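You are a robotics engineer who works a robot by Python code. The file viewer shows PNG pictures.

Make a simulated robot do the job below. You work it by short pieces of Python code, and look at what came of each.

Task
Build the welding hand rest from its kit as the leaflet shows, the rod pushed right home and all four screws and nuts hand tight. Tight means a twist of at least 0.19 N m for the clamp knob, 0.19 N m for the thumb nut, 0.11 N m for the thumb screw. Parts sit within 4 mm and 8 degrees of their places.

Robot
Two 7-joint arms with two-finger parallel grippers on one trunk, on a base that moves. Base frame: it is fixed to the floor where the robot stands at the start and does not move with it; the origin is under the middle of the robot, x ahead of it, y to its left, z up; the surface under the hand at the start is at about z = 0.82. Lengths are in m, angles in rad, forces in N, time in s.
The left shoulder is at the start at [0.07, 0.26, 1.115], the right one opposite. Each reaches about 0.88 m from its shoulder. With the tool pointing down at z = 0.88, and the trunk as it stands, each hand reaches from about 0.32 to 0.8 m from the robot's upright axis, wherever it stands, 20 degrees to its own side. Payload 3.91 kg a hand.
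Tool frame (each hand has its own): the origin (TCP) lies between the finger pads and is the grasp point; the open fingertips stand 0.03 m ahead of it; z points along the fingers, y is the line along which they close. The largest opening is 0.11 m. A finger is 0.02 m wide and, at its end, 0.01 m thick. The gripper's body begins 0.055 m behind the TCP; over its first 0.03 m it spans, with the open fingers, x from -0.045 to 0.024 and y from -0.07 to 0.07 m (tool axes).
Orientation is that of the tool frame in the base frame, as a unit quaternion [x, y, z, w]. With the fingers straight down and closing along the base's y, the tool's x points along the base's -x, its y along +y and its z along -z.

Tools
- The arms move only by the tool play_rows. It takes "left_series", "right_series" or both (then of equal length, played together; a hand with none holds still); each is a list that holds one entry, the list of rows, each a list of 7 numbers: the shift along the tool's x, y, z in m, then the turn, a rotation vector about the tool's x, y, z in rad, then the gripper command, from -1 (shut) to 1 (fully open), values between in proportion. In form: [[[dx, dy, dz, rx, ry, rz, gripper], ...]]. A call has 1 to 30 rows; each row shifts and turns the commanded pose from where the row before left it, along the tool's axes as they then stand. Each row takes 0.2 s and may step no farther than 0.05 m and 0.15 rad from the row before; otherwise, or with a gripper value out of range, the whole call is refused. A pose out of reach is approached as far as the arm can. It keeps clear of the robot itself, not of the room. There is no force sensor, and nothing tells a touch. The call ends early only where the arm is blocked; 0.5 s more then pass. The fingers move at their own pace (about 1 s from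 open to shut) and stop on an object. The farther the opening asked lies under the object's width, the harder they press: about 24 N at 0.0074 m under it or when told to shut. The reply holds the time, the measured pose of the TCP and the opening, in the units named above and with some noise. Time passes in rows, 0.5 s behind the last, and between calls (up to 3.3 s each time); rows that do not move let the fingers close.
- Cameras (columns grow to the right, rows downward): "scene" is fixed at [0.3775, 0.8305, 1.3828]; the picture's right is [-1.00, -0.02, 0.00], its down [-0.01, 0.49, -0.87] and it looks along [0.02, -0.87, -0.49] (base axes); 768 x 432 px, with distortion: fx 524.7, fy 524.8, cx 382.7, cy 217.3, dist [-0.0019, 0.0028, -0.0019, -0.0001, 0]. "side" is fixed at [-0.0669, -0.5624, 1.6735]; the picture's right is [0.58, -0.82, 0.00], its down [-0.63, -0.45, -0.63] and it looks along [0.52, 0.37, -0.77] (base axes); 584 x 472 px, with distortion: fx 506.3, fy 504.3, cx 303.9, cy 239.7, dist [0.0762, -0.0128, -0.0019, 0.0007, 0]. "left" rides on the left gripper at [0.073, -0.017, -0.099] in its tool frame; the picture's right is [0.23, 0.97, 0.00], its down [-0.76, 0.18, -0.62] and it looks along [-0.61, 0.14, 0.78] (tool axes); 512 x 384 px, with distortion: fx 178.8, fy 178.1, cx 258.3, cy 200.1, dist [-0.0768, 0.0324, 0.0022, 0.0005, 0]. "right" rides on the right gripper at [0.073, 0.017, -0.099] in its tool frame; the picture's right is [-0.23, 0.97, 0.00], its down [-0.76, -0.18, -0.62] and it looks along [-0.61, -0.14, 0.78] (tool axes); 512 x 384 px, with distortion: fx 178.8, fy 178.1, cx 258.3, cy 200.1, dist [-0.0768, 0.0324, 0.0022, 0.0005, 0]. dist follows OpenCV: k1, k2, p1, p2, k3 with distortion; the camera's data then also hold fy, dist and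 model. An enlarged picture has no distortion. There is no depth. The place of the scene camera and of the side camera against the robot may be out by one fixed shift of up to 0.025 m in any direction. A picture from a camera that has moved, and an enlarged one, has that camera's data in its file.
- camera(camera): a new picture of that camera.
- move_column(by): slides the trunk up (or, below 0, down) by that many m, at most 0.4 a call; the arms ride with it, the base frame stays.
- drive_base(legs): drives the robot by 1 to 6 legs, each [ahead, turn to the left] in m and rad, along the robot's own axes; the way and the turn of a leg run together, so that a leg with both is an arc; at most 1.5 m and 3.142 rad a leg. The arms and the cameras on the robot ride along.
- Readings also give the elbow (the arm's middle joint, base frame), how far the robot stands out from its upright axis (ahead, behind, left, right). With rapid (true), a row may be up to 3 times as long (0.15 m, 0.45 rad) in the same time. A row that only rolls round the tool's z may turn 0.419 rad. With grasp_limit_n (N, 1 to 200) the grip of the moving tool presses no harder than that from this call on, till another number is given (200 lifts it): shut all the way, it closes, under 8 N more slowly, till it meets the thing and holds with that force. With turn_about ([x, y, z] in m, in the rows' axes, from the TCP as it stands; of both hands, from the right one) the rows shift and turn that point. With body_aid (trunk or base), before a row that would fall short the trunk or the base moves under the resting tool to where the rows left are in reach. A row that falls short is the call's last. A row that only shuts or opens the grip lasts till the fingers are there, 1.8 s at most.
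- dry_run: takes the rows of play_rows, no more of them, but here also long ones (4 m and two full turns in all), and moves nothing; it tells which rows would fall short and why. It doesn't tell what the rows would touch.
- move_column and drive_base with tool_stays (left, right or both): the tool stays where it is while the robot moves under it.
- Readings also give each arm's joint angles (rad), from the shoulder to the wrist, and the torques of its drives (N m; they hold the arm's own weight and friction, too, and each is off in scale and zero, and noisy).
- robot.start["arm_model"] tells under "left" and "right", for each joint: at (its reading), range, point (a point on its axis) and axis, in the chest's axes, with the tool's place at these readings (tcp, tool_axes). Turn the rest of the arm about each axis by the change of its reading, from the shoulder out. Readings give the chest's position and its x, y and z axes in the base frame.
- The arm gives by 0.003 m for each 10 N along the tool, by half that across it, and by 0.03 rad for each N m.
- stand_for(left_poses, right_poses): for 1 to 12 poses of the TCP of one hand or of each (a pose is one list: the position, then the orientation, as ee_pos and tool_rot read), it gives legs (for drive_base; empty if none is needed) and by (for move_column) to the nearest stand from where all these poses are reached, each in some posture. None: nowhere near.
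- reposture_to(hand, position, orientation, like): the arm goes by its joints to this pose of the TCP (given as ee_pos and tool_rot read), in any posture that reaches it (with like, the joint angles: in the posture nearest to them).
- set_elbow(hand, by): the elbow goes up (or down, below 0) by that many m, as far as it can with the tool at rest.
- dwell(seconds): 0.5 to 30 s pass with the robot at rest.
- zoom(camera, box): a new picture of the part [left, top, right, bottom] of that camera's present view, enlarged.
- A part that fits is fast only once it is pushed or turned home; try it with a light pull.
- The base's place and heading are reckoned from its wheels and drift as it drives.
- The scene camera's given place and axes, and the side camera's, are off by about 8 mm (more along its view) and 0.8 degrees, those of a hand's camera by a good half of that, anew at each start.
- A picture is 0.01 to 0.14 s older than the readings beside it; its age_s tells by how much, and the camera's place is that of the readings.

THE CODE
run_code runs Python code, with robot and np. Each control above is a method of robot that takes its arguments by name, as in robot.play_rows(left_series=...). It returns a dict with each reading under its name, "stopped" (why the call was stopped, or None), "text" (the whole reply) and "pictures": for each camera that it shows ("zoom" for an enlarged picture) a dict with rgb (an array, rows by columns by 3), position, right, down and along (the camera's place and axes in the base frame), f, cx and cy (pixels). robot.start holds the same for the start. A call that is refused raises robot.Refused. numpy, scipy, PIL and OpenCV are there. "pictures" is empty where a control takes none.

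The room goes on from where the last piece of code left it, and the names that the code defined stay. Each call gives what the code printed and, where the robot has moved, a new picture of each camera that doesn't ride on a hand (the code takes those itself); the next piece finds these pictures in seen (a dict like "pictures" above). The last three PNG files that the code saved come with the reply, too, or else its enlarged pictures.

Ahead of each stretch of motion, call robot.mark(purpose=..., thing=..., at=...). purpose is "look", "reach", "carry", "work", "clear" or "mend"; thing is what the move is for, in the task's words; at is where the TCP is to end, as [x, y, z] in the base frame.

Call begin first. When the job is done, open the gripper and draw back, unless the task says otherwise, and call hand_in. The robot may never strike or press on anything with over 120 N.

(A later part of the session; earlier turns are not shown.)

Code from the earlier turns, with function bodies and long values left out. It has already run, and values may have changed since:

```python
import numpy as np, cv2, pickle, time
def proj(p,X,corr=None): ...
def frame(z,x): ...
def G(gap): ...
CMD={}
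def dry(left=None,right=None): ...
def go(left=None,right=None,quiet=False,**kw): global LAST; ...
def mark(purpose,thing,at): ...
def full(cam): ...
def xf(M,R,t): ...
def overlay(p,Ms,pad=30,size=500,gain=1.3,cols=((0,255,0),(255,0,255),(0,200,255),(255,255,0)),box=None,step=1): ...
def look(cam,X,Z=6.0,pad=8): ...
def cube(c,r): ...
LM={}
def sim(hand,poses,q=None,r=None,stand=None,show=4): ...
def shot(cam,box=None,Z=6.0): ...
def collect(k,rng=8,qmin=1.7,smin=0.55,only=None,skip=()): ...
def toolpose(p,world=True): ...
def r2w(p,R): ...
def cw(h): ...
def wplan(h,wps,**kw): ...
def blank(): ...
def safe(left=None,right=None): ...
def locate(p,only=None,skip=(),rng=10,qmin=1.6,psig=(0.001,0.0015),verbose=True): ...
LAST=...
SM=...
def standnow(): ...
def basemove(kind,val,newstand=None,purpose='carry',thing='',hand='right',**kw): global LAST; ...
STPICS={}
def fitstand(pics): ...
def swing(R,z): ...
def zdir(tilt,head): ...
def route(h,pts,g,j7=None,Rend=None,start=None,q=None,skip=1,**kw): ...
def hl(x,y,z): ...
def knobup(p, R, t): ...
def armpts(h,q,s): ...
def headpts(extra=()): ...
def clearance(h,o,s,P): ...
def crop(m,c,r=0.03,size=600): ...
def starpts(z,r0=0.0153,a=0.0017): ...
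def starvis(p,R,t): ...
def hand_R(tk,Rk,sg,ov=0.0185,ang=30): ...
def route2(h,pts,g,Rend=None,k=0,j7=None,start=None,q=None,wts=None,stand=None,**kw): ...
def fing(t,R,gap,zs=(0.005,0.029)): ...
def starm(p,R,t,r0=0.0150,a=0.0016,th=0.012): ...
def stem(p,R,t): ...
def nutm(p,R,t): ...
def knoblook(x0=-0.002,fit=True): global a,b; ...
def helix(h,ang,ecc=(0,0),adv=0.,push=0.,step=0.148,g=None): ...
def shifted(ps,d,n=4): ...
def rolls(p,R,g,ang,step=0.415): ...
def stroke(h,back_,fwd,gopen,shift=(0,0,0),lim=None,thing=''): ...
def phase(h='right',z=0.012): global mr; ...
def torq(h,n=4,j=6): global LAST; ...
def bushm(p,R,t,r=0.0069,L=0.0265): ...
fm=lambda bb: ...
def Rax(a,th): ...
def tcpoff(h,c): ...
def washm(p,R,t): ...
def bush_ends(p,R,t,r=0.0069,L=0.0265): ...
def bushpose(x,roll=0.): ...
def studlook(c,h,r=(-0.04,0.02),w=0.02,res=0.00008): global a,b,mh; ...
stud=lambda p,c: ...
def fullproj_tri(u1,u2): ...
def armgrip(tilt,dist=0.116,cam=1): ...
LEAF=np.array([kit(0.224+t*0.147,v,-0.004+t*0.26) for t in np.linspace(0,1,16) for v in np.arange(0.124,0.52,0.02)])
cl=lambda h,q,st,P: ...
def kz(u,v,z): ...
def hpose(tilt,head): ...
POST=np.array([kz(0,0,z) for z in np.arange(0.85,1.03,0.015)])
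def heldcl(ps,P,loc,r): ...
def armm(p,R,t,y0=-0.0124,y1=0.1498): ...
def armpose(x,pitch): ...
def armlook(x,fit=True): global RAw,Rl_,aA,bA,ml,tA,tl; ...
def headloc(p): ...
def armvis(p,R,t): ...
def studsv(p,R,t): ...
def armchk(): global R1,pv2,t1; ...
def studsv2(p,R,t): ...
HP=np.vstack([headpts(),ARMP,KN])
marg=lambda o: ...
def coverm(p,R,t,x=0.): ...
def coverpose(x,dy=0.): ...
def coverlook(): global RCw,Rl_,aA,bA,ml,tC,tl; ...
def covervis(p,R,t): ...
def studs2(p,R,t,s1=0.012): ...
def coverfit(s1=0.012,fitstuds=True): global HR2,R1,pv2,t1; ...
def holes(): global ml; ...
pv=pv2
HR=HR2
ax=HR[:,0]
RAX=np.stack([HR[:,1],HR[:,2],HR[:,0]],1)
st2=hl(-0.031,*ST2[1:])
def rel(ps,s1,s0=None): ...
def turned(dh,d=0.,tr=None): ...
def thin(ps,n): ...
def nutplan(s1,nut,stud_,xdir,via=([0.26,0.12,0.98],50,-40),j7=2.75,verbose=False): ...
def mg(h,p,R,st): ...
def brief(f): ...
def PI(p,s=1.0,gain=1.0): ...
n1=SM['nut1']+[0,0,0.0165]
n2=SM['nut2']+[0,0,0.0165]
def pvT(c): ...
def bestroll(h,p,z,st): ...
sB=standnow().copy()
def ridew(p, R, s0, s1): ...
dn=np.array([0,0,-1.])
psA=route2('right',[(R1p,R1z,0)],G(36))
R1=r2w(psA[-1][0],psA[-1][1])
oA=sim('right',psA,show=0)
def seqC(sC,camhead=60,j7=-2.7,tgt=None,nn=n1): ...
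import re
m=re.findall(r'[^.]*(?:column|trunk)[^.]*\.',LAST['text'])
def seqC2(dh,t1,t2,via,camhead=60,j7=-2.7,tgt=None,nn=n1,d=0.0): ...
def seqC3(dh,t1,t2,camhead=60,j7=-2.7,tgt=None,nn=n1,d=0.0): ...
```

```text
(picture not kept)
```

```python
from PIL import ImageDraw
def floorpic(h,s=2.2):
    p=full(h); im=PI(p,s,1.3); d=ImageDraw.Draw(im)
    for x in np.arange(-1.2,0.21,0.2):
        for y in np.arange(-0.6,1.01,0.2):
            X=np.array([x,y,0.0])
            if (X-np.array(p['position']))@np.array(p['along'])<0.25: continue
            uv=np.array(proj(p,X[None])).reshape(-1)*s
            if 0<uv[0]<im.width and 0<uv[1]<im.height:
                d.ellipse([uv[0]-2,uv[1]-2,uv[0]+2,uv[1]+2],fill=(255,255,0)); d.text((uv[0]+3,uv[1]),'%.1f,%.1f'%(x,y),fill=(255,255,0))
    return im
floorpic('right').save('a.png'); floorpic('left').save('b.png')
```

```text
at 336 s; pictures: a.png, b.png
```

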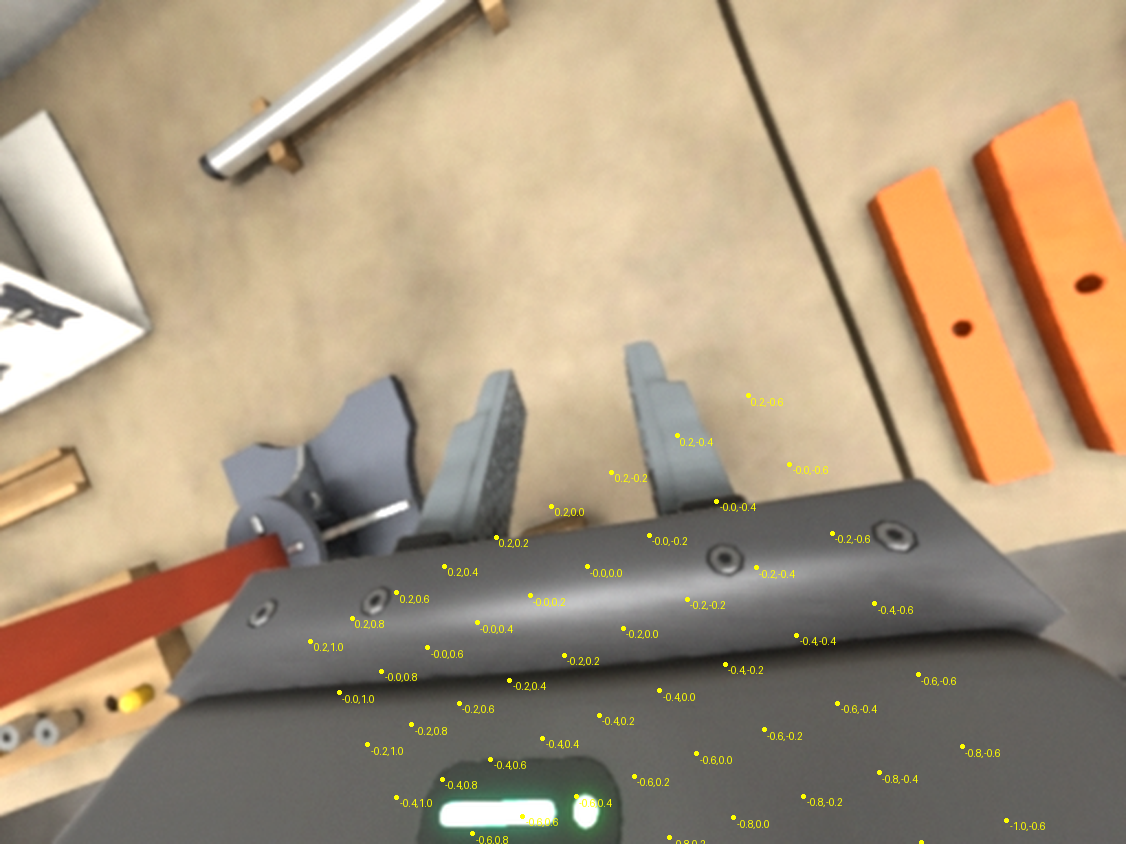

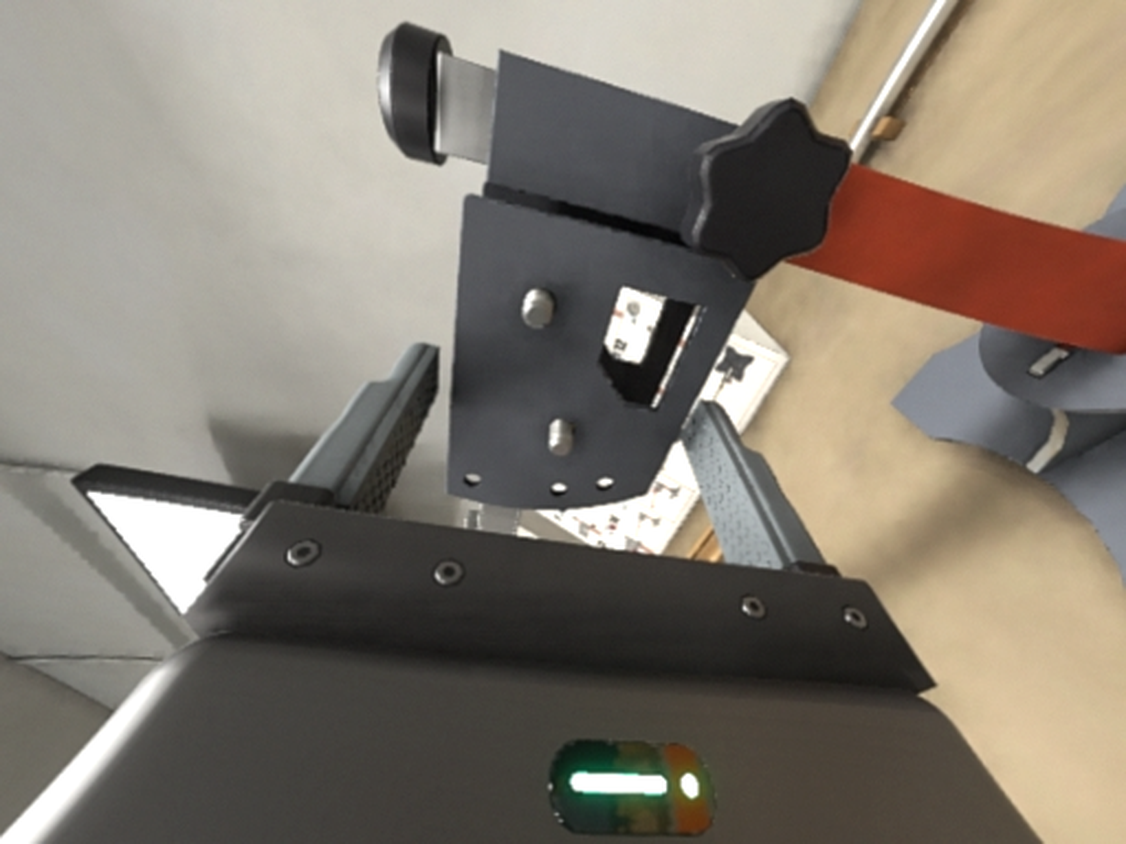

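```python
pL,RL=cw('left'); gL=CMD['left'][2]
def gramp(ps,g0,g1,i0,i1):
    return [(p,R,g0+(g1-g0)*float(np.clip((i-i0+1)/max(i1-i0+1,1),0,1))) for i,(p,R,_) in enumerate(ps)]
psL=route2('left',[(pL-ax*0.055,zdir(89,-11),0.02),(np.array([0.235,0.103,1.0]),zdir(52,-30),0.08),(np.array([0.2,0.2,0.965]),zdir(22,-30),0)],gL)
psL=gramp(psL,gL,G(32),6,len(psL)-1)
oL=sim('left',psL,show=3)
print(len(psL),clearance('left',oL,sB,HP))
R1p=np.array([0.133,-0.238,0.96]); R1z=zdir(25,-30)
psA=route2('right',[(R1p,R1z,0)],G(36),n=len(psL))
oA=sim('right',psA,show=0); print(len(psA),np.round(oA[-1,:7],2),clearance('right',oA,sB,HP))
print([round(float(min(np.linalg.norm(a[:3]-b[:3])-a[3]-b[3] for a in armpts('left',ql,sB) for b in armpts('right',qr,sB))),2) for ql,qr in zip(oL[:,:7],oA[:,:7])])
print(np.round([RAX.T@(r2w(p,R)[0]-pL)*1000 for p,R,g in psL[:6]],1))
print(dry(left=psL,right=psA))
blank()
```

```text
[[ 1.42  0.14 -2.21  1.85 -0.22 -1.85 -2.26  0.    0.2   0.22  1.27]
 [ 1.49  0.41 -2.26  2.12 -0.23 -1.53 -2.25  0.    0.22  0.32  1.29]
 [ 1.4   0.71 -1.97  2.22 -0.77 -1.1  -2.08  0.    0.2   0.43  1.28]
 [ 1.49  0.78 -2.01  2.22 -0.98 -0.75 -1.93  0.    0.2   0.45  1.3 ]
 [ 1.5   0.79 -2.02  2.21 -1.   -0.68 -1.93  0.    0.2   0.45  1.31]]
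14 [ 61.  84. 110. 116. 125. 128. 128. 131. 138. 145. 153. 159. 164. 165.]
14 [ 1.32  0.4  -1.69  1.85 -1.46 -0.71 -0.02] [133. 129. 121. 113. 107. 104. 106. 111. 118. 125. 132. 137. 140. 142.]
[0.14, 0.14, 0.16, 0.18, 0.19, 0.21, 0.22, 0.23, 0.24, 0.25, 0.26, 0.26, 0.26, 0.26]
[[  0.    0.  -10. ]
 [  0.   -0.  -35.9]
 [ 17.5  -7.6 -61.5]
 [ 43.5 -18.9 -71.1]
 [ 69.6 -30.2 -80.7]
 [ 95.6 -41.5 -90.3]]
every row is in reach
at 336 s; pictures: scene, side, z.png
```

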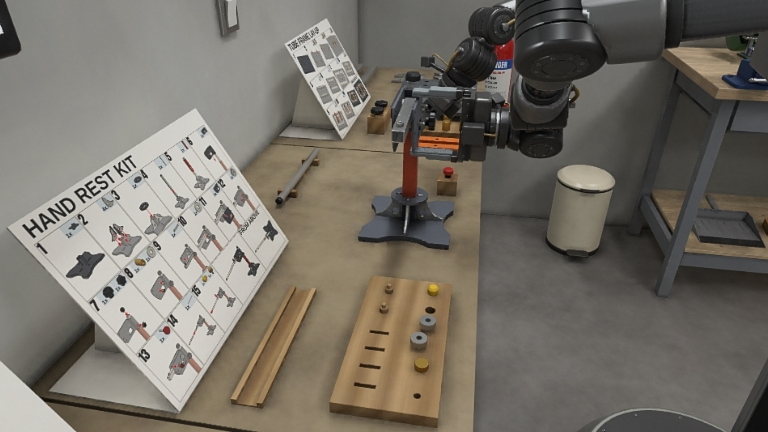

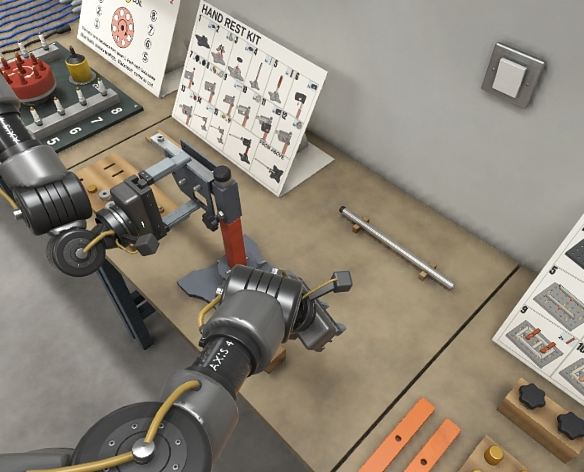

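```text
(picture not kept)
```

```python
mark('clear','cover plate',psL[-1][0])
r=go(left=psL,right=psA)
floorpic('left').save('a.png'); floorpic('right').save('b.png')
```

```text
left p [0.1981 0.1972 0.9698] err mm [-5.4  3.5  4.8] mrad [ 4.2 -4.3 -1.4] read err [-4.5  3.8  3.1] gap 0.1086 q [1.45, 0.81, -1.94, 2.23, -1.06, -0.7, -1.92]
right p [ 0.126  -0.2436  0.9573] err mm [-6.  -0.1 -2.7] mrad [-1.7 -5.4  8.4] read err [-5.3 -1.3 -2.4] gap 0.1077 q [1.46, 0.37, -1.94, 1.89, -1.27, -0.66, 0.04]
clock 339.0 chest z 1.3414 stopped None
at 339 s; pictures: scene, side, a.png, b.png
```

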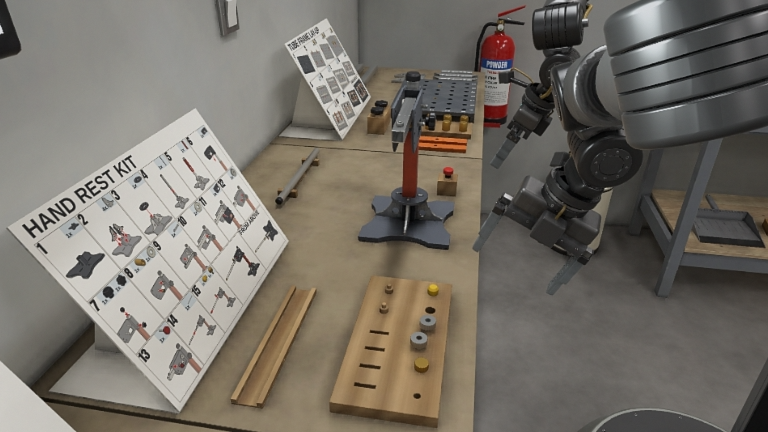

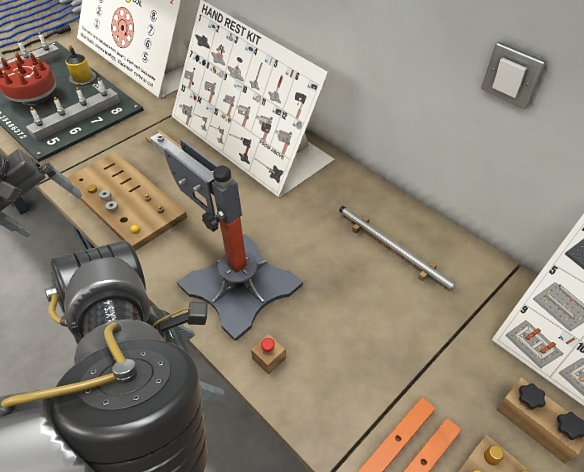

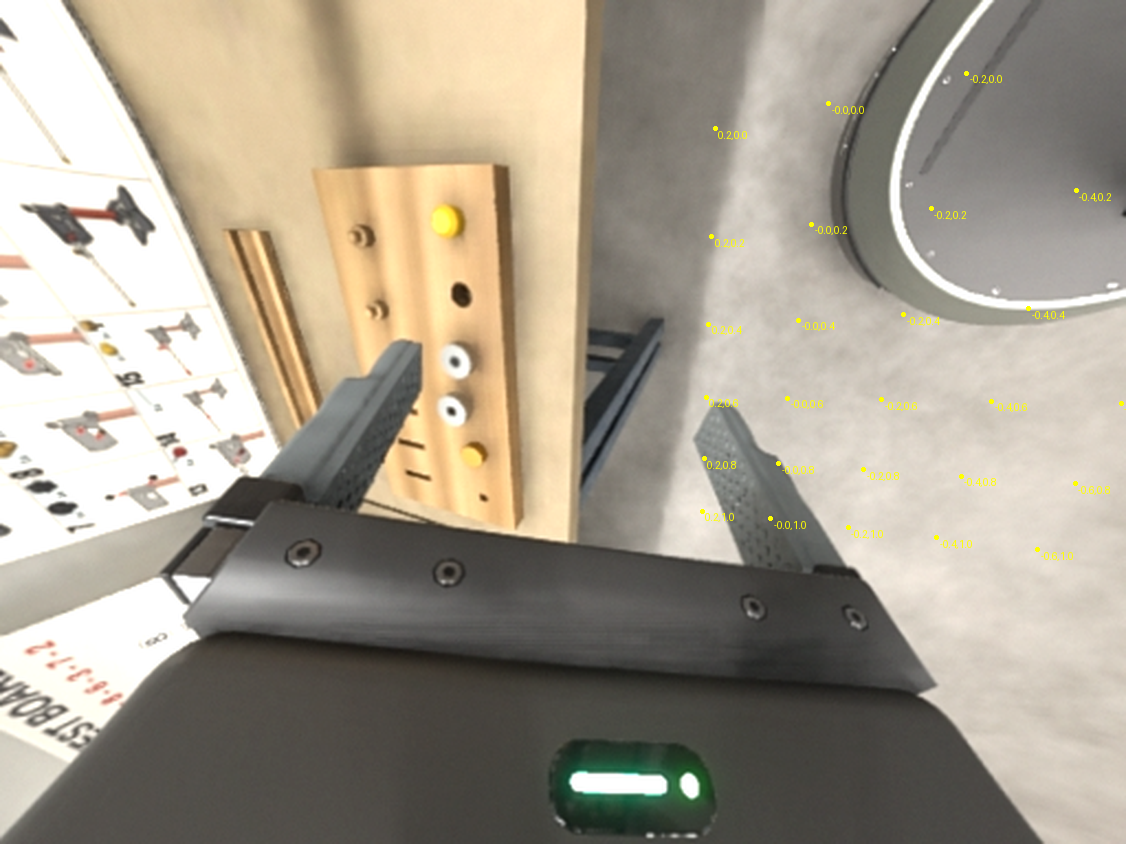

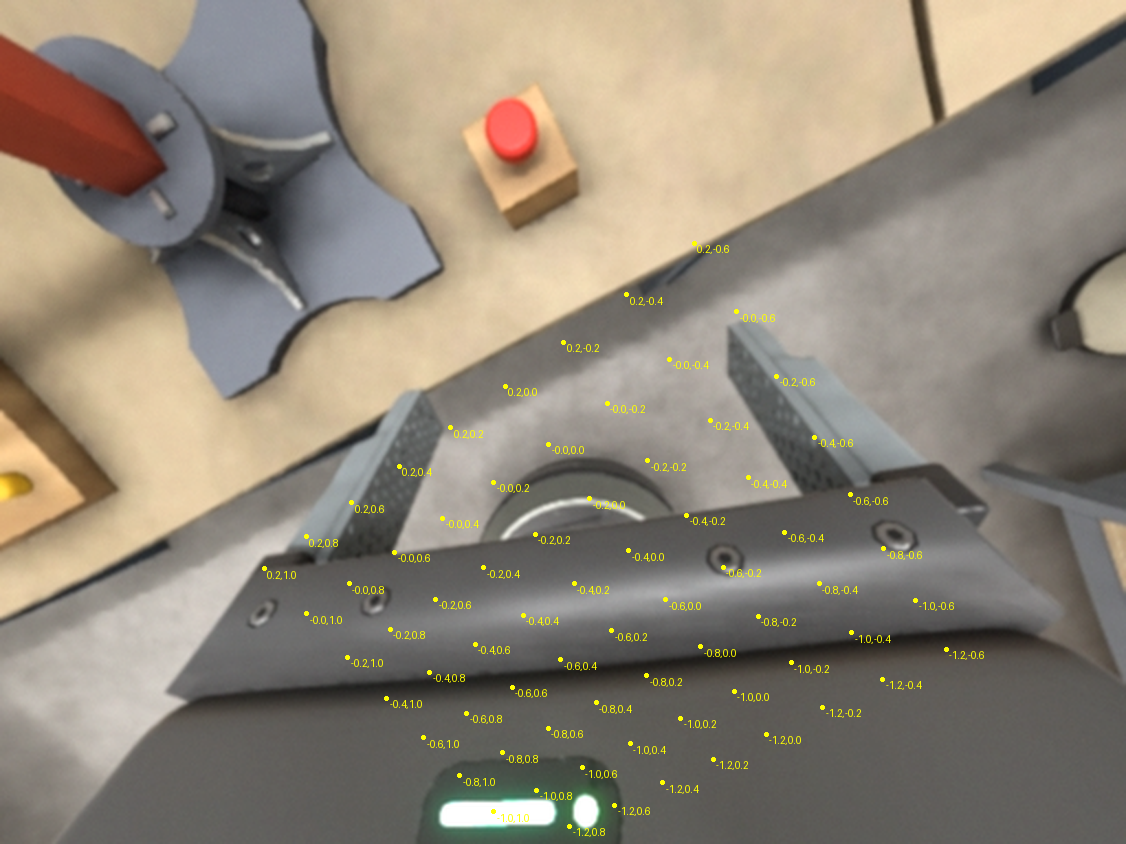

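```python
print(brief(G))
sB=standnow().copy()
def legs2stand(legs,tr=None):
    s=standnow().copy()
    for d,t in legs:
        ch=d*(np.sinc(t/2/np.pi)); s[0]+=ch*np.cos(s[2]+t/2); s[1]+=ch*np.sin(s[2]+t/2); s[2]+=t
    if tr is not None: s[3]=tr
    return s
def Rput(a):  # camera direction: angle from up toward +V (left)
    a=np.radians(a); return frame(ax,HR[:,2]*np.cos(a)+HR[:,1]*np.sin(a))
def Rpick(hd): return frame(dn,[np.cos(np.radians(hd)),np.sin(np.radians(hd)),0])
def seqD(legs,tr=None,camhead=60,ca=0,tgt=None,nn=n1,vh=35,dr=True):
    tgt=pv if tgt is None else tgt
    s1=legs2stand(legs,tr)
    p,R=ridew(*cw('right'),sB,s1)
    Rp=Rpick(camhead); g=G(0.036)
    a=route2('right',[(nn+[0,0,0.035],dn,0.02),(nn,dn,0)],g,Rend=Rp,start=(p,R,g),wts=[1,0])
    oa=sim('right',a,stand=s1,show=0)
    b=route2('right',[(nn+[0,0,0.03],dn,0.015),(np.array([0.28,0.15,1.04]),zdir(68,vh),0.08),(tgt-ax*0.08,ax,0.03),(tgt-ax*0.035,ax,0)],-1.0,Rend=Rput(ca),start=(nn,Rp,-1.0),wts=[0,1,1,0])
    ob=sim('right',b,q=oa[-1,:7],stand=s1,show=0)
    c=rolls(b[-1][0],b[-1][1],-1.0,2.7-ob[-1,6])
    oc=sim('right',c,q=ob[-1,:7],stand=s1,show=0)
    print(legs,np.round(s1,2),'start',np.round(p,2),'pick',np.round(oa[-1,:8],2),'\n   put',np.round(ob[-1,:8],2),len(a),len(b),'m %.2f'%marg(ob),' end',np.round(oc[-1,:8],2))
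    if dr: print('   ',dry(right=rel(thin(a,4)+thin(b,14)+thin(c,6),s1))[:300])
    return a,b,c,oa,ob,oc,s1
for legs in [[[-0.12,0],[0,1.09]],[[-0.2,0],[0,0.65],[0.2,0]],[[-0.18,0],[0,0.85],[0.12,0]]]:
    seqD(legs); seqD(legs,tgt=st2,nn=n2)
blank()
```

```text
float + NULL np .clip + NULL|self gap 0.11 {/} 2 {*} 1 {-} -1 1 C3 C1 RET
[[-0.12, 0], [0, 1.09]] [-0.42  0.13  0.75  0.23] start [0.08 0.37 0.96] pick [ 1.37  0.59 -2.13  0.85 -0.94  0.28 -1.45  0.  ] 
   put [-0.42  0.87 -0.18  2.11  1.42 -0.65 -2.91  0.  ] 11 20 m 0.00  end [-0.43  0.63  0.11  2.13  1.08 -0.59  2.65  0.  ]
    every row is in reach
[[-0.12, 0], [0, 1.09]] [-0.42  0.13  0.75  0.23] start [0.08 0.37 0.96] pick [ 1.32  0.39 -2.24  0.5  -0.93  0.51 -1.5   0.  ] 
   put [-0.24  0.8  -0.33  2.04  1.46 -0.62 -3.    0.49] 11 20 m 0.00  end [-0.28  0.53  0.03  2.07  1.08 -0.54  2.63  0.  ]
    right hand would fall short: row 15, 16 (row 15: joint 5, 7 at its end (1 is at the shoulder); short by 0.014 m and 0.07 rad; another posture of the arm reaches the last pose; with body_aid the robot looks for a place from which the rows are in reach)
[[-0.2, 0], [0, 0.65], [0.2, 0]] [-0.31  0.22  0.31  0.23] start [0.24 0.23 0.96] pick [ 1.4   0.25 -2.09  1.06 -0.99  0.11 -1.4   0.  ] 
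   put [ 0.03  0.92 -0.83  2.21  1.46 -0.58 -3.    0.01] 11 20 m 0.00  end [-0.04  0.88 -0.72  2.21  1.38 -0.58  2.7   0.  ]
    right hand would fall short: row 14, 15, 16 (row 14: joint 5, 7 at its end (1 is at the shoulder); short by 0.011 m and 0.052 rad; another posture of the arm reaches the last pose; with body_aid the robot looks for a place from which the rows are in reach)
[[-0.2, 0], [0, 0.65], [0.2, 0]] [-0.31  0.22  0.31  0.23] start [0.24 0.23 0.96] pick [ 1.38  0.1  -2.13  0.83 -1.    0.23 -1.45  0.  ] 
   put [ 0.12  0.82 -0.93  2.12  1.46 -0.55 -3.   10.3 ] 11 20 m 0.00  end [ 0.    0.7  -0.69  2.15  1.32 -0.53  2.58  0.  ]
    right hand would fall short: row 14, 15, 16, 17, 18 (row 14: joint 5, 7 at its end (1 is at the shoulder); short by 0.024 m and 0.122 rad; another posture of the arm reaches the last pose; with body_aid the robot looks for a place from which the rows are in reach)
[[-0.18, 0], [0, 0.85], [0.12, 0]] [-0.37  0.21  0.51  0.23] start [0.17 0.33 0.96] pick [ 1.39  0.45 -2.11  0.98 -0.96  0.19 -1.47  0.  ] 
   put [-0.24  1.01 -0.5   2.11  1.4  -0.63 -2.8   0.  ] 10 20 m 0.01  end [-0.34  0.84 -0.22  2.13  1.16 -0.6   2.67  0.  ]
    every row is in reach
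[[-0.18, 0], [0, 0.85], [0.12, 0]] [-0.37  0.21  0.51  0.23] start [0.17 0.33 0.96] pick [ 1.37  0.3  -2.16  0.72 -0.97  0.32 -1.51  0.  ] 
   put [-0.09  0.87 -0.59  2.07  1.41 -0.61 -2.92  0.  ] 10 20 m 0.00  end [-0.21  0.67 -0.24  2.09  1.1  -0.55  2.65  0.  ]
    right hand would fall short: row 16 (row 16: joint 5, 7 at its end (1 is at the shoulder); short by 0.009 m and 0.052 rad; another posture of the arm reaches the last pose; with body_aid the robot looks for a place from which the rows are in reach)
at 339 s; pictures: scene, side, z.png
```

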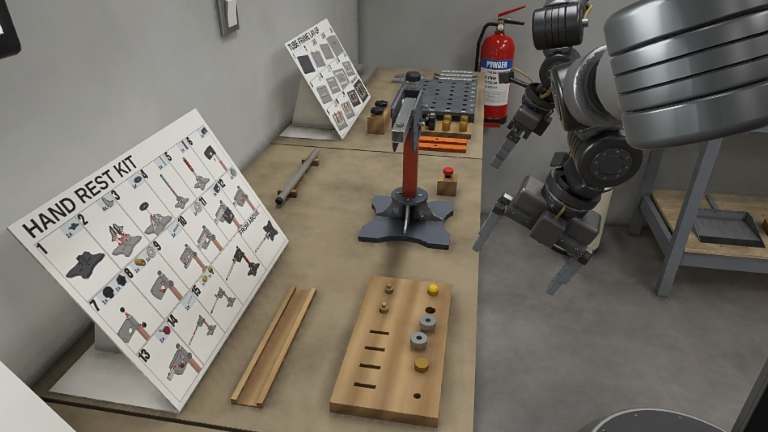

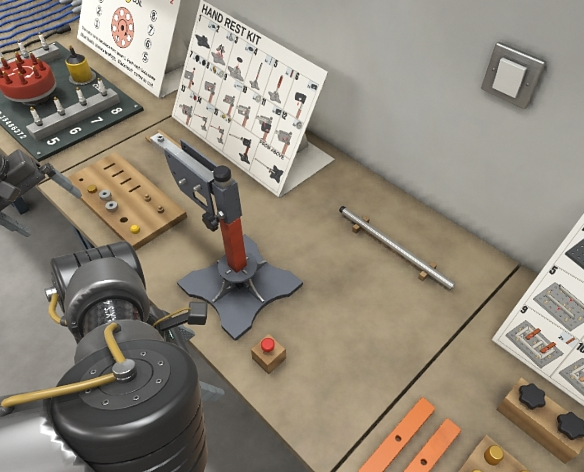

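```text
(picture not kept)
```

```python
for legs,tr in [([[0,0.9]],0.25),([[0,0.9]],0.227),([[-0.05,0],[0,0.98]],0.227)]:
    for ca in [-40,-60]:
        seqD(legs,tr,ca=ca,vh=40); seqD(legs,tr,tgt=st2,nn=n2,ca=ca,vh=40)
blank()
```

```text
[[0, 0.9]] [-0.31  0.09  0.56  0.25] start [0.23 0.24 0.98] pick [ 1.34  0.29 -2.07  1.01 -0.97  0.1  -1.25  0.  ] 
   put [-0.2   0.52 -0.49  2.29  1.45 -0.38 -2.67  0.  ] 10 22 m 0.01  end [-0.21  0.5  -0.47  2.29  1.42 -0.38  2.7   0.  ]
    every row is in reach
[[0, 0.9]] [-0.31  0.09  0.56  0.25] start [0.23 0.24 0.98] pick [ 1.32  0.13 -2.13  0.71 -0.98  0.25 -1.33  0.  ] 
   put [-0.1   0.42 -0.55  2.18  1.44 -0.34 -2.69  0.  ] 10 22 m 0.01  end [-0.15  0.33 -0.42  2.19  1.3  -0.33  2.69  0.  ]
    every row is in reach
[[0, 0.9]] [-0.31  0.09  0.56  0.25] start [0.23 0.24 0.98] pick [ 1.34  0.29 -2.07  1.01 -0.97  0.1  -1.25  0.  ] 
   put [-0.2   0.52 -0.49  2.29  1.45 -0.38 -2.32  0.  ] 10 24 m 0.00  end [-0.21  0.5  -0.47  2.29  1.42 -0.38  2.7   0.  ]
    every row is in reach
[[0, 0.9]] [-0.31  0.09  0.56  0.25] start [0.23 0.24 0.98] pick [ 1.32  0.13 -2.13  0.71 -0.98  0.25 -1.33  0.  ] 
   put [-0.1   0.42 -0.55  2.18  1.44 -0.34 -2.34  0.  ] 10 24 m 0.00  end [-0.15  0.34 -0.43  2.19  1.31 -0.33  2.69  0.  ]
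    every row is in reach
[[0, 0.9]] [-0.31  0.09  0.56  0.23] start [0.23 0.24 0.96] pick [ 1.39  0.32 -2.05  1.08 -1.01  0.09 -1.22  0.  ] 
   put [-0.18  0.5  -0.46  2.36  1.45 -0.42 -2.77  0.  ] 10 22 m 0.00  end [-0.18  0.5  -0.47  2.36  1.46 -0.42  2.7   0.  ]
    every row is in reach
[[0, 0.9]] [-0.31  0.09  0.56  0.23] start [0.23 0.24 0.96] pick [ 1.37  0.17 -2.1   0.8  -1.02  0.22 -1.3   0.  ] 
   put [-0.09  0.4  -0.52  2.26  1.45 -0.37 -2.79  0.  ] 10 22 m 0.01  end [-0.11  0.37 -0.47  2.26  1.39 -0.37  2.7   0.  ]
    every row is in reach
[[0, 0.9]] [-0.31  0.09  0.56  0.23] start [0.23 0.24 0.96] pick [ 1.39  0.32 -2.05  1.08 -1.01  0.09 -1.22  0.  ] 
   put [-0.18  0.5  -0.46  2.36  1.45 -0.42 -2.43  0.  ] 10 24 m 0.00  end [-0.18  0.5  -0.47  2.36  1.46 -0.42  2.7   0.  ]
    every row is in reach
[[0, 0.9]] [-0.31  0.09  0.56  0.23] start [0.23 0.24 0.96] pick [ 1.37  0.17 -2.1   0.8  -1.02  0.22 -1.3   0.  ] 
   put [-0.09  0.4  -0.52  2.26  1.45 -0.37 -2.45  0.  ] 10 24 m 0.00  end [-0.11  0.37 -0.48  2.26  1.39 -0.37  2.7   0.  ]
    every row is in reach
[[-0.05, 0], [0, 0.98]] [-0.36  0.11  0.64  0.23] start [0.17 0.29 0.96] pick [ 1.39  0.45 -2.08  1.01 -0.98  0.15 -1.31  0.  ] 
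   put [-0.25  0.64 -0.33  2.28  1.44 -0.52 -2.57  0.  ] 9 22 m 0.01  end [-0.26  0.62 -0.29  2.28  1.4  -0.52  2.7   0.  ]
    every row is in reach
[[-0.05, 0], [0, 0.98]] [-0.36  0.11  0.64  0.23] start [0.17 0.29 0.96] pick [ 1.36  0.29 -2.13  0.73 -0.99  0.29 -1.38  0.  ] 
   put [-0.13  0.54 -0.4   2.19  1.43 -0.48 -2.63  0.  ] 9 22 m 0.01  end [-0.17  0.45 -0.27  2.19  1.29 -0.46  2.69  0.  ]
    every row is in reach
[[-0.05, 0], [0, 0.98]] [-0.36  0.11  0.64  0.23] start [0.17 0.29 0.96] pick [ 1.39  0.45 -2.08  1.01 -0.98  0.15 -1.31  0.  ] 
   put [-0.25  0.64 -0.33  2.28  1.44 -0.52 -2.22  0.  ] 9 24 m 0.01  end [-0.26  0.62 -0.3   2.28  1.4  -0.52  2.7   0.  ]
    every row is in reach
[[-0.05, 0], [0, 0.98]] [-0.36  0.11  0.64  0.23] start [0.17 0.29 0.96] pick [ 1.36  0.29 -2.13  0.73 -0.99  0.29 -1.38  0.  ] 
   put [-0.13  0.54 -0.4   2.19  1.43 -0.48 -2.28  0.  ] 9 24 m 0.01  end [-0.17  0.46 -0.28  2.19  1.3  -0.46  2.69  0.  ]
    every row is in reach
at 339 s; pictures: scene, side, z.png
```

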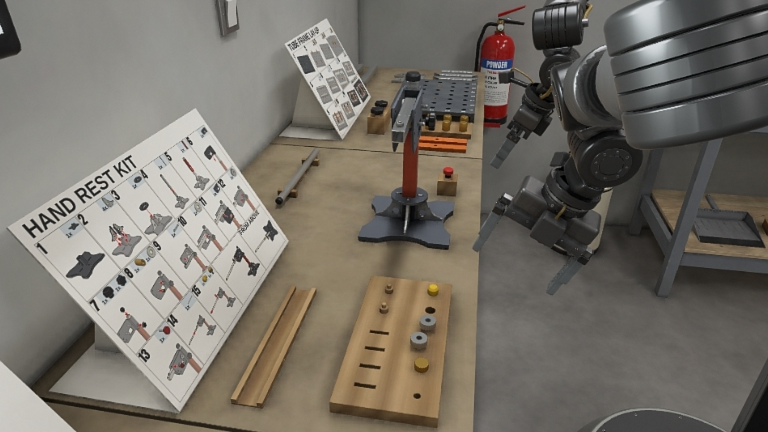

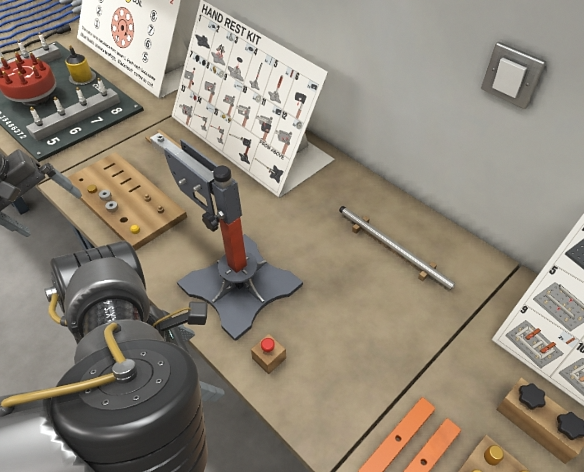

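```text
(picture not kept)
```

```python
qR=np.array(LAST['right_joint angles']); qL=np.array(LAST['left_joint angles'])
P=np.vstack([HP,POST])
cs=[cl('right',qR,turned(d),P) for d in np.linspace(0,0.95,20)]
print(cs,[cl('left',qL,turned(d),np.vstack([P,LEAF])) for d in np.linspace(0,0.95,5)])
assert min(cs)>20
print(brief(basemove)[:10])
p1,_=ridew(*cw('right'),standnow(),turned(0.9))
_m=mark
def mark_at(purpose,thing,at): _m(purpose,thing,p1)
mark=mark_at
try: r=basemove('drive',[[0,0.9]],newstand=11,purpose='reach',thing='thumb nut',hand='right')
finally: mark=_m
blank()
```

```text
[149.0, 132.0, 116.0, 92.0, 71.0, 55.0, 46.0, 45.0, 49.0, 46.0, 52.0, 66.0, 68.0, 72.0, 84.0, 102.0, 125.0, 137.0, 150.0, 150.0] [172.0, 280.0, 381.0, 489.0, 596.0]
standnow +
drive None [-0.3077  0.0931  0.552   0.2277]
left p [-0.0708  0.5535  0.9696] err mm [-6.3 -0.9  4.6] mrad [ 5.4  0.2 -0.6] read err [-4.3 -2.3  3.7] gap 0.1086 q [1.45, 0.81, -1.94, 2.22, -1.06, -0.7, -1.93]
right p [0.2276 0.2177 0.957 ] err mm [-3.3 -6.4 -3. ] mrad [ 2.5 -5.5  6.8] read err [-3.1 -7.1 -1.3] gap 0.1077 q [1.46, 0.37, -1.94, 1.89, -1.27, -0.66, 0.04]
clock 341.9 chest z 1.3414 stopped None
at 342 s; pictures: scene, side, z.png
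```

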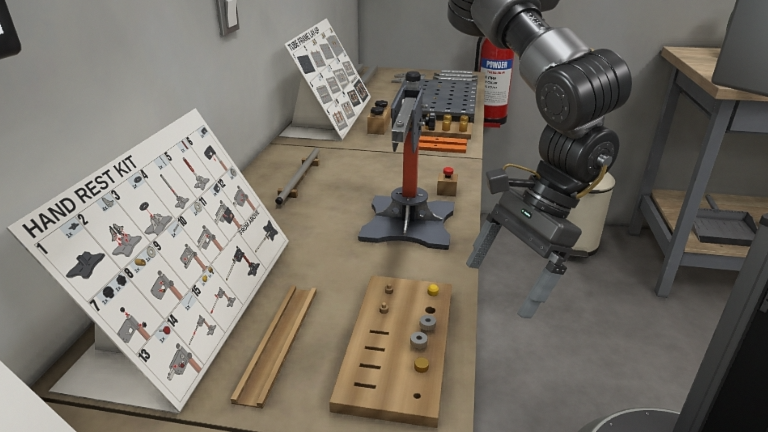

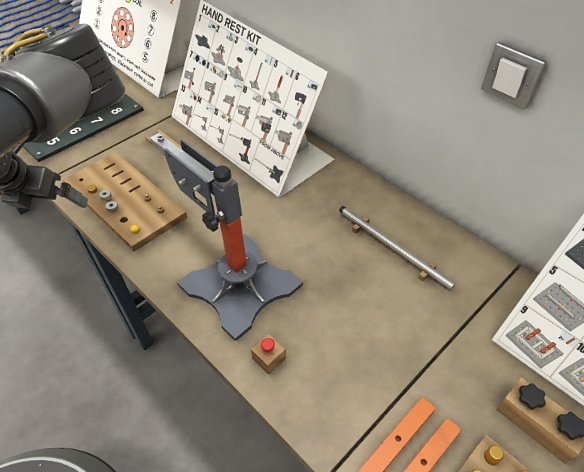

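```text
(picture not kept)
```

```python
print(list(LM))
print(brief(collect)[:900])
p=full('right'); PI(p,2,1.1).save('a.png')
X=np.array([LM[n][0] for n in LM if n in('nut1','nut2','tscrew','sock','ycap') or n.startswith('b')])
print(np.round(proj(p,X)))
```

```text
['slot0', 'slot1', 'slot2', 'slot3', 'bc+1+1', 'bd+1+1', 'bc+1-1', 'bd+1-1', 'bc-1+1', 'bd-1+1', 'bc-1-1', 'bd-1-1', 'sock', 'cv_p', 'cv_s', 'cv_1', 'cv_2', 'cv_3', 'nut1', 'nut2', 'tscrew', 'cwin', 'wash1', 'wash2', 'or1', 'or2']
PICS k [] =p; cpose + NULL p C1 unpack_seq(2) =R, t; build_map(0) =out; LM .items + NULL|self C0 get_iter for_iter unpack_seq(2) =n; unpack_seq(2) =c, M; only pop_jump_i n, only contains_o pop_jump_i n, skip contains_o pop_jump_i c, t {-} R None None build_slic(2) 2 build_tupl(2) [] {@} 0.03 {bool(<)} pop_jump_i jump_backw match2d + NULL p xf + NULL M np .eye + NULL|self 3 C1 c C3 rng ('rng',) C3 unpack_seq(3) =d, s; =q; d pop_jump_i jump_backw q, qmin {bool(>)} pop_jump_i jump_backw s, smin {bool(>)} pop_jump_i jump_backw np .abs + NULL|self d C1 .max + NULL|self C0 rng 0.5 {-} {bool(<)} pop_jump_i jump_backw proj + NULL p, c C2 d {+} out, n =; jump_backw end_for pop_top out OB2 k =; out RET
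[[584.  46.]
 [199. -88.]
 [722. 120.]
 [446.  39.]
 [467. 197.]
 [159.  62.]
 [584. 254.]
 [371. 163.]
 [676. 163.]
 [299.  92.]
 [269.  67.]
 [230.  60.]]
at 342 s; pictures: a.png
```

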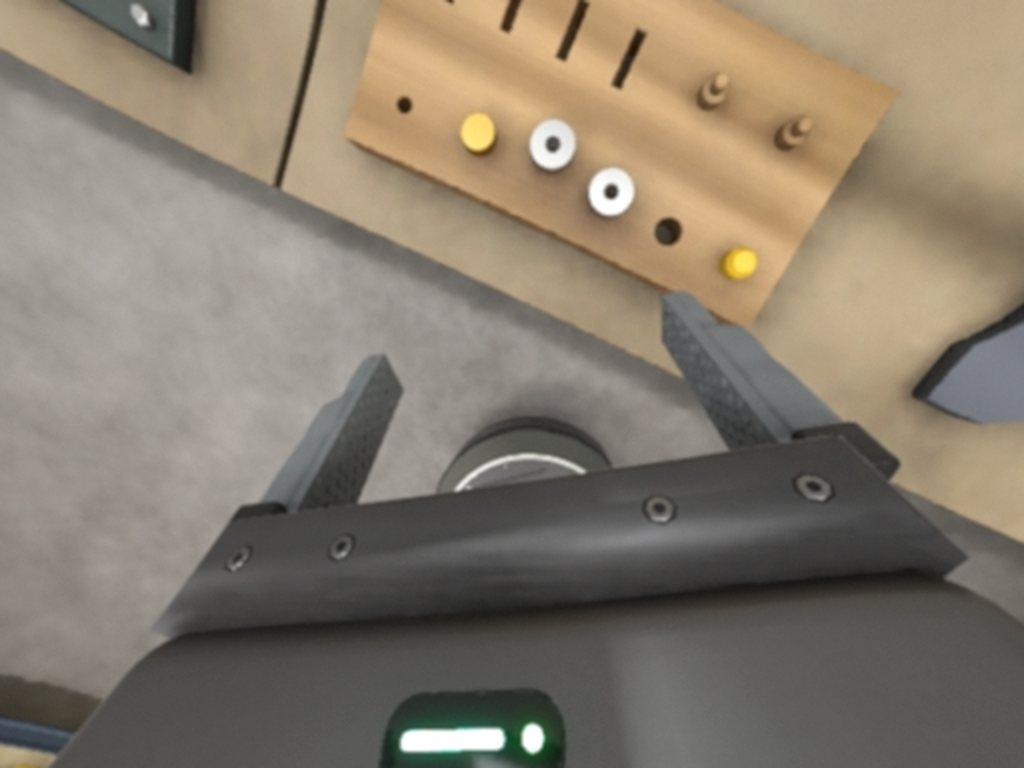

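```python
for n in LM: print(n,np.round(LM[n][0],4),end='; ')
print(); print({k:np.round(v,4).tolist() for k,v in SM.items()})
m1=shot('right',[160,0,460,170],4.0)
d=locate(m1,only=['nut1','nut2','tscrew'],rng=14)
blank()
```

```text
slot0 [ 0.3813 -0.143   0.8316]; slot1 [ 0.3468 -0.0946  0.8316]; slot2 [ 0.2985 -0.1292  0.8316]; slot3 [ 0.3329 -0.1776  0.8317]; bc+1+1 [ 0.4435 -0.0621  0.8315]; bd+1+1 [0.4579 0.3557 0.8396]; bc+1-1 [ 0.414  -0.2396  0.8316]; bd+1-1 [0.4123 0.0797 0.8396]; bc-1+1 [ 0.2662 -0.0327  0.8315]; bd-1+1 [0.3204 0.3786 0.8398]; bc-1-1 [ 0.2365 -0.2105  0.8315]; bd-1-1 [0.2747 0.1026 0.8395]; sock [ 0.34   -0.1362  0.8813]; cv_p [0.5536 0.1268 0.8338]; cv_s [0.5465 0.1742 0.8338]; cv_1 [0.5832 0.2024 0.8339]; cv_2 [0.5472 0.2075 0.8339]; cv_3 [0.5279 0.2037 0.8339]; nut1 [0.3233 0.213  0.8551]; nut2 [0.3386 0.2514 0.8552]; tscrew [0.3369 0.2948 0.8501]; cwin [0.5046 0.1266 0.8337]; wash1 [0.3815 0.1252 0.8513]; wash2 [0.3897 0.1744 0.8514]; or1 [ 0.2534 -0.5426  0.8311]; or2 [ 0.2452 -0.5919  0.8311]; 
{'bcap': [0.3161, 0.1711, 0.8536], 'ycap': [0.3088, 0.1269, 0.8531], 'knob': [0.345, 0.3438, 0.8576], 'nut1': [0.3233, 0.213, 0.8551], 'nut2': [0.3386, 0.2514, 0.8552], 'tscrew': [0.3369, 0.2948, 0.8501], 'wash1': [0.3815, 0.1252, 0.8513], 'wash2': [0.3897, 0.1744, 0.8514]}
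Traceback (most recent call last):
  File "code222", line 4, in <module>
    d=locate(m1,only=['nut1','nut2','tscrew'],rng=14)
  File "code36", line 10, in locate
    s=least_squares(res,np.zeros(6),x_scale=1e-3); p['dp']=s.x
  File "code36", line 6, in res
    R,t=cpose(p,dp=d); Y=(X-t)@R; e=p['f']*Y[:,:2]/Y[:,2:]+[p['cx'],p['cy']]-uv
                          ~^~
ValueError: operands could not be broadcast together with shapes (0,) (3,)
at 342 s; pictures: 2292_zoom.png, 2293_zoom.png, 2294_zoom.png
```

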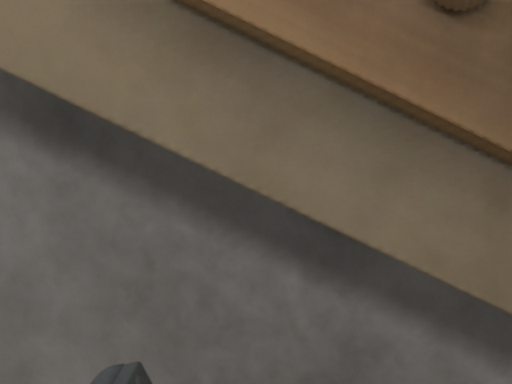

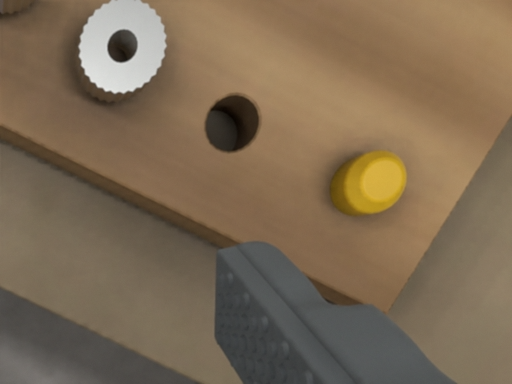

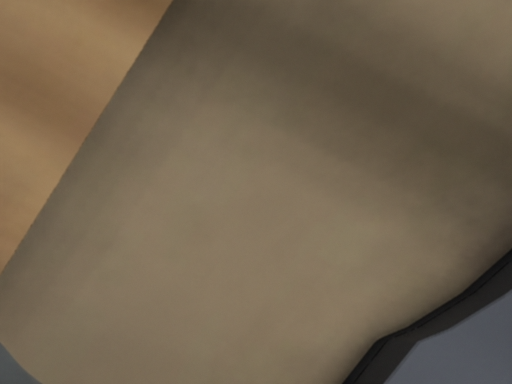

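```python
BD=['nut1','nut2','tscrew','bd+1-1','bd-1+1','bd-1-1']
d=locate(m1,only=BD,rng=48,psig=(0.01,0.003))
fitstand([m1])
d=locate(m1,only=BD,rng=12)
fitstand([m1]); STPICS[11]=STPICS[11][-1:]
fitstand([])
d=locate(m1,only=BD,rng=12)
m1.pop('dp')
overlay(m1,[xf(LM[n][1],np.eye(3),LM[n][0]) for n in BD],size=1100).save('a.png')
```

```text
locate dp [-1.8  7.1  0.8  2.1  3.2  6.9] {'bd+1-1': 0.3, 'bd-1+1': 1.1, 'bd-1-1': 1.0, 'nut1': 0.6, 'nut2': 0.1, 'tscrew': 0.2}
stand 11 [-2.1814  9.7681 17.3836] [0. 0. 0.]
locate dp [-0.2 -0.1  0.7  0.6  0.6  2.1] {'bd+1-1': 4.1, 'bd-1+1': 0.6, 'bd-1-1': 0.1, 'nut1': 0.2, 'nut2': 0.2, 'tscrew': 0.2}
stand 11 [-2.0563  9.4998 18.4455] [-0.1 -0.   0.7  0.1  0.  -0.7]
stand 11 [-1.931   9.2318 19.5074] [0. 0. 0.]
locate dp [-0.  -0.1  0.7  0.7  0.6  0.9] {'bd+1-1': 4.1, 'bd-1+1': 0.2, 'bd-1-1': 0.1, 'nut1': 0.4, 'nut2': 0.2, 'tscrew': 0.7}
at 342 s; pictures: a.png
```

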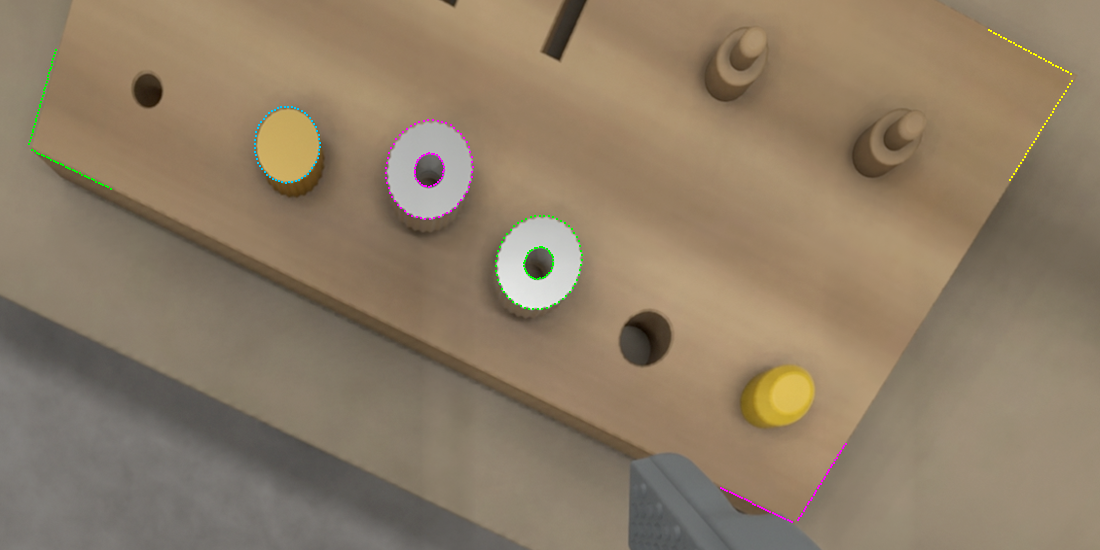

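```python
NUTZ=0.0165
n1=SM['nut1']+[0,0,NUTZ]; n2=SM['nut2']+[0,0,NUTZ]
eR=np.array([-0.003,-0.004,-0.002])
g36=G(0.036)
ps=route2('right',[(n1+[0,0,0.04]-eR,dn,0.015),(n1+[0,0,0.024]-eR,dn,0)],g36,Rend=Rpick(60),wts=[1,0])
ps=gramp(ps,1.0,g36,0,4)
o=sim('right',ps,show=0); print(len(ps),np.round(o[-1,:8],2),clearance('right',o,standnow(),P))
safe(right=ps); mark('reach','thumb nut',ps[-1][0]); r=go(right=ps)
m2=look('right',np.vstack([cube(SM['nut1'],0.02),cube(SM['tscrew'],0.012)]),Z=4.0)
d=locate(m2,only=['nut1','nut2','tscrew'],rng=20,psig=(0.003,0.0015))
t,R=toolpose(m2); print('tool-n1',np.round((t-n1)*1000,1),'tilt',np.round(R[:,2]*1000,1))
overlay(m2,[xf(LM[n][1],np.eye(3),LM[n][0]) for n in ['nut1','nut2','tscrew']],size=800).save('a.png')
```

```text
9 [ 1.43  0.34 -2.04  1.12 -1.05  0.09 -1.21  0.  ] [147. 136. 120. 109. 105. 104. 100.  97.  93.]
right p [0.3288 0.1965 0.8958] err mm [-3.4 -4.8 -1.9] mrad [ 6.3 -1.9  6.3] read err [-1.1 -3.6 -2.5] gap 0.0357 q [1.42, 0.36, -2.02, 1.15, -1.04, 0.07, -1.21]
clock 345.3 chest z 1.3414 stopped None
locate dp [ 1.3 -0.1  0.4  0.1 -0.1 -0.1] {'nut1': 0.2, 'nut2': 0.4, 'tscrew': 3.7}
tool-n1 [ 1.  -0.9 24.5] tilt [    1.9     6.4 -1000. ]
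at 345 s; pictures: scene, side, a.png
```

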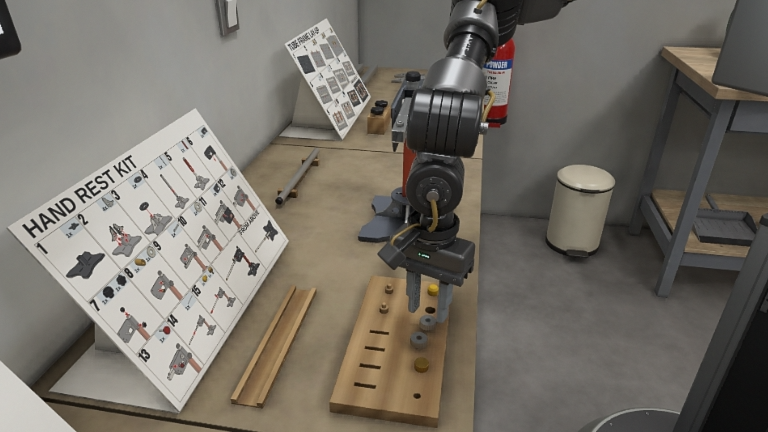

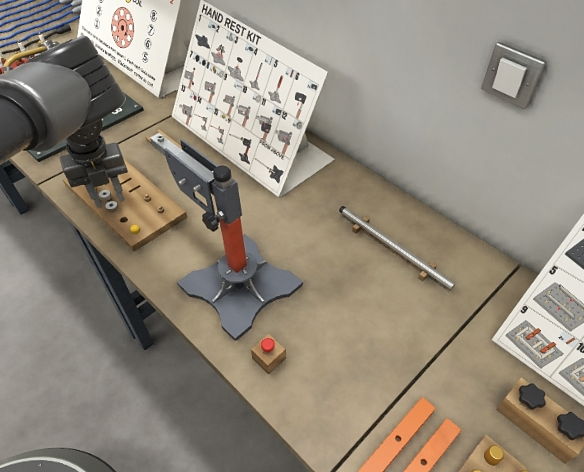

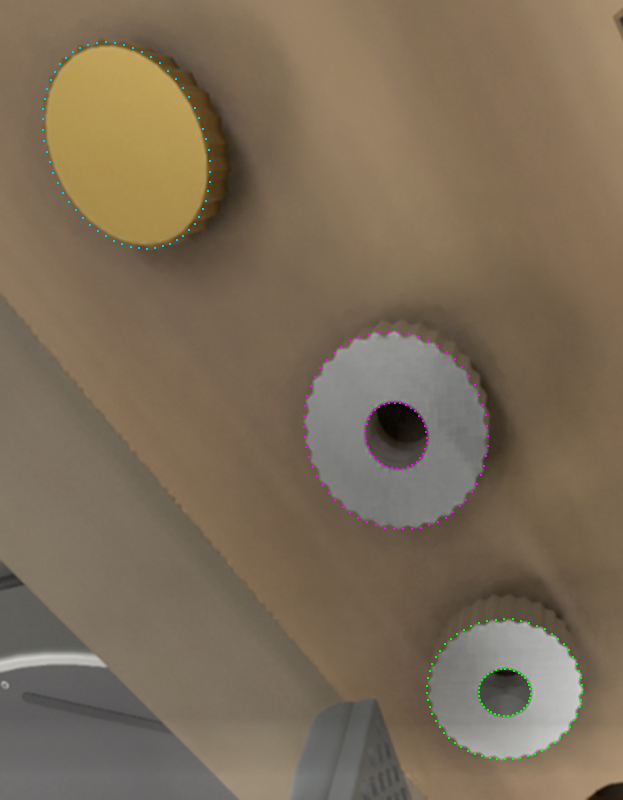

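```python
def wmove(h,d,g=None,R=None,**kw):
    p,R0=cw(h); return wplan(h,[(p+np.asarray(d),R0 if R is None else R,g,0)],**kw)
ps=wmove('right',n1-t,vmax=0.015)
print(len(ps)); mark('reach','thumb nut',ps[-1][0]); r=go(right=ps)
m2=look('right',np.vstack([cube(SM['nut1'],0.02),cube(SM['nut2'],0.014)]),Z=5.0)
d=locate(m2,only=['nut1','nut2'],rng=20,psig=(0.003,0.0015))
t,R=toolpose(m2); print('tool-n1',np.round((t-n1)*1000,1),'nut in tool',np.round(R.T@(SM['nut1']-t)*1000,1),'tilt',np.round(R[:,2]*1000,1))
overlay(m2,[xf(LM[n][1],np.eye(3),LM[n][0]) for n in ['nut1','nut2']],size=800,pad=120).save('a.png')
```

```text
3
right p [0.3281 0.1967 0.8709] err mm [-3.2 -5.5 -2.2] mrad [ 5.4 -0.8  7.1] read err [-1.5 -3.6 -1.6] gap 0.0357 q [1.38, 0.33, -2.04, 1.08, -1.01, 0.08, -1.24]
clock 346.2 chest z 1.3414 stopped None
locate dp [ 0.8 -0.   0.3 -0.  -0.  -0.1] {'nut1': 0.0, 'nut2': 0.1}
tool-n1 [-0.3 -0.7 -0.4] nut in tool [ 0.7 -0.1 16.1] tilt [    0.6     5.4 -1000. ]
at 346 s; pictures: scene, side, a.png
```

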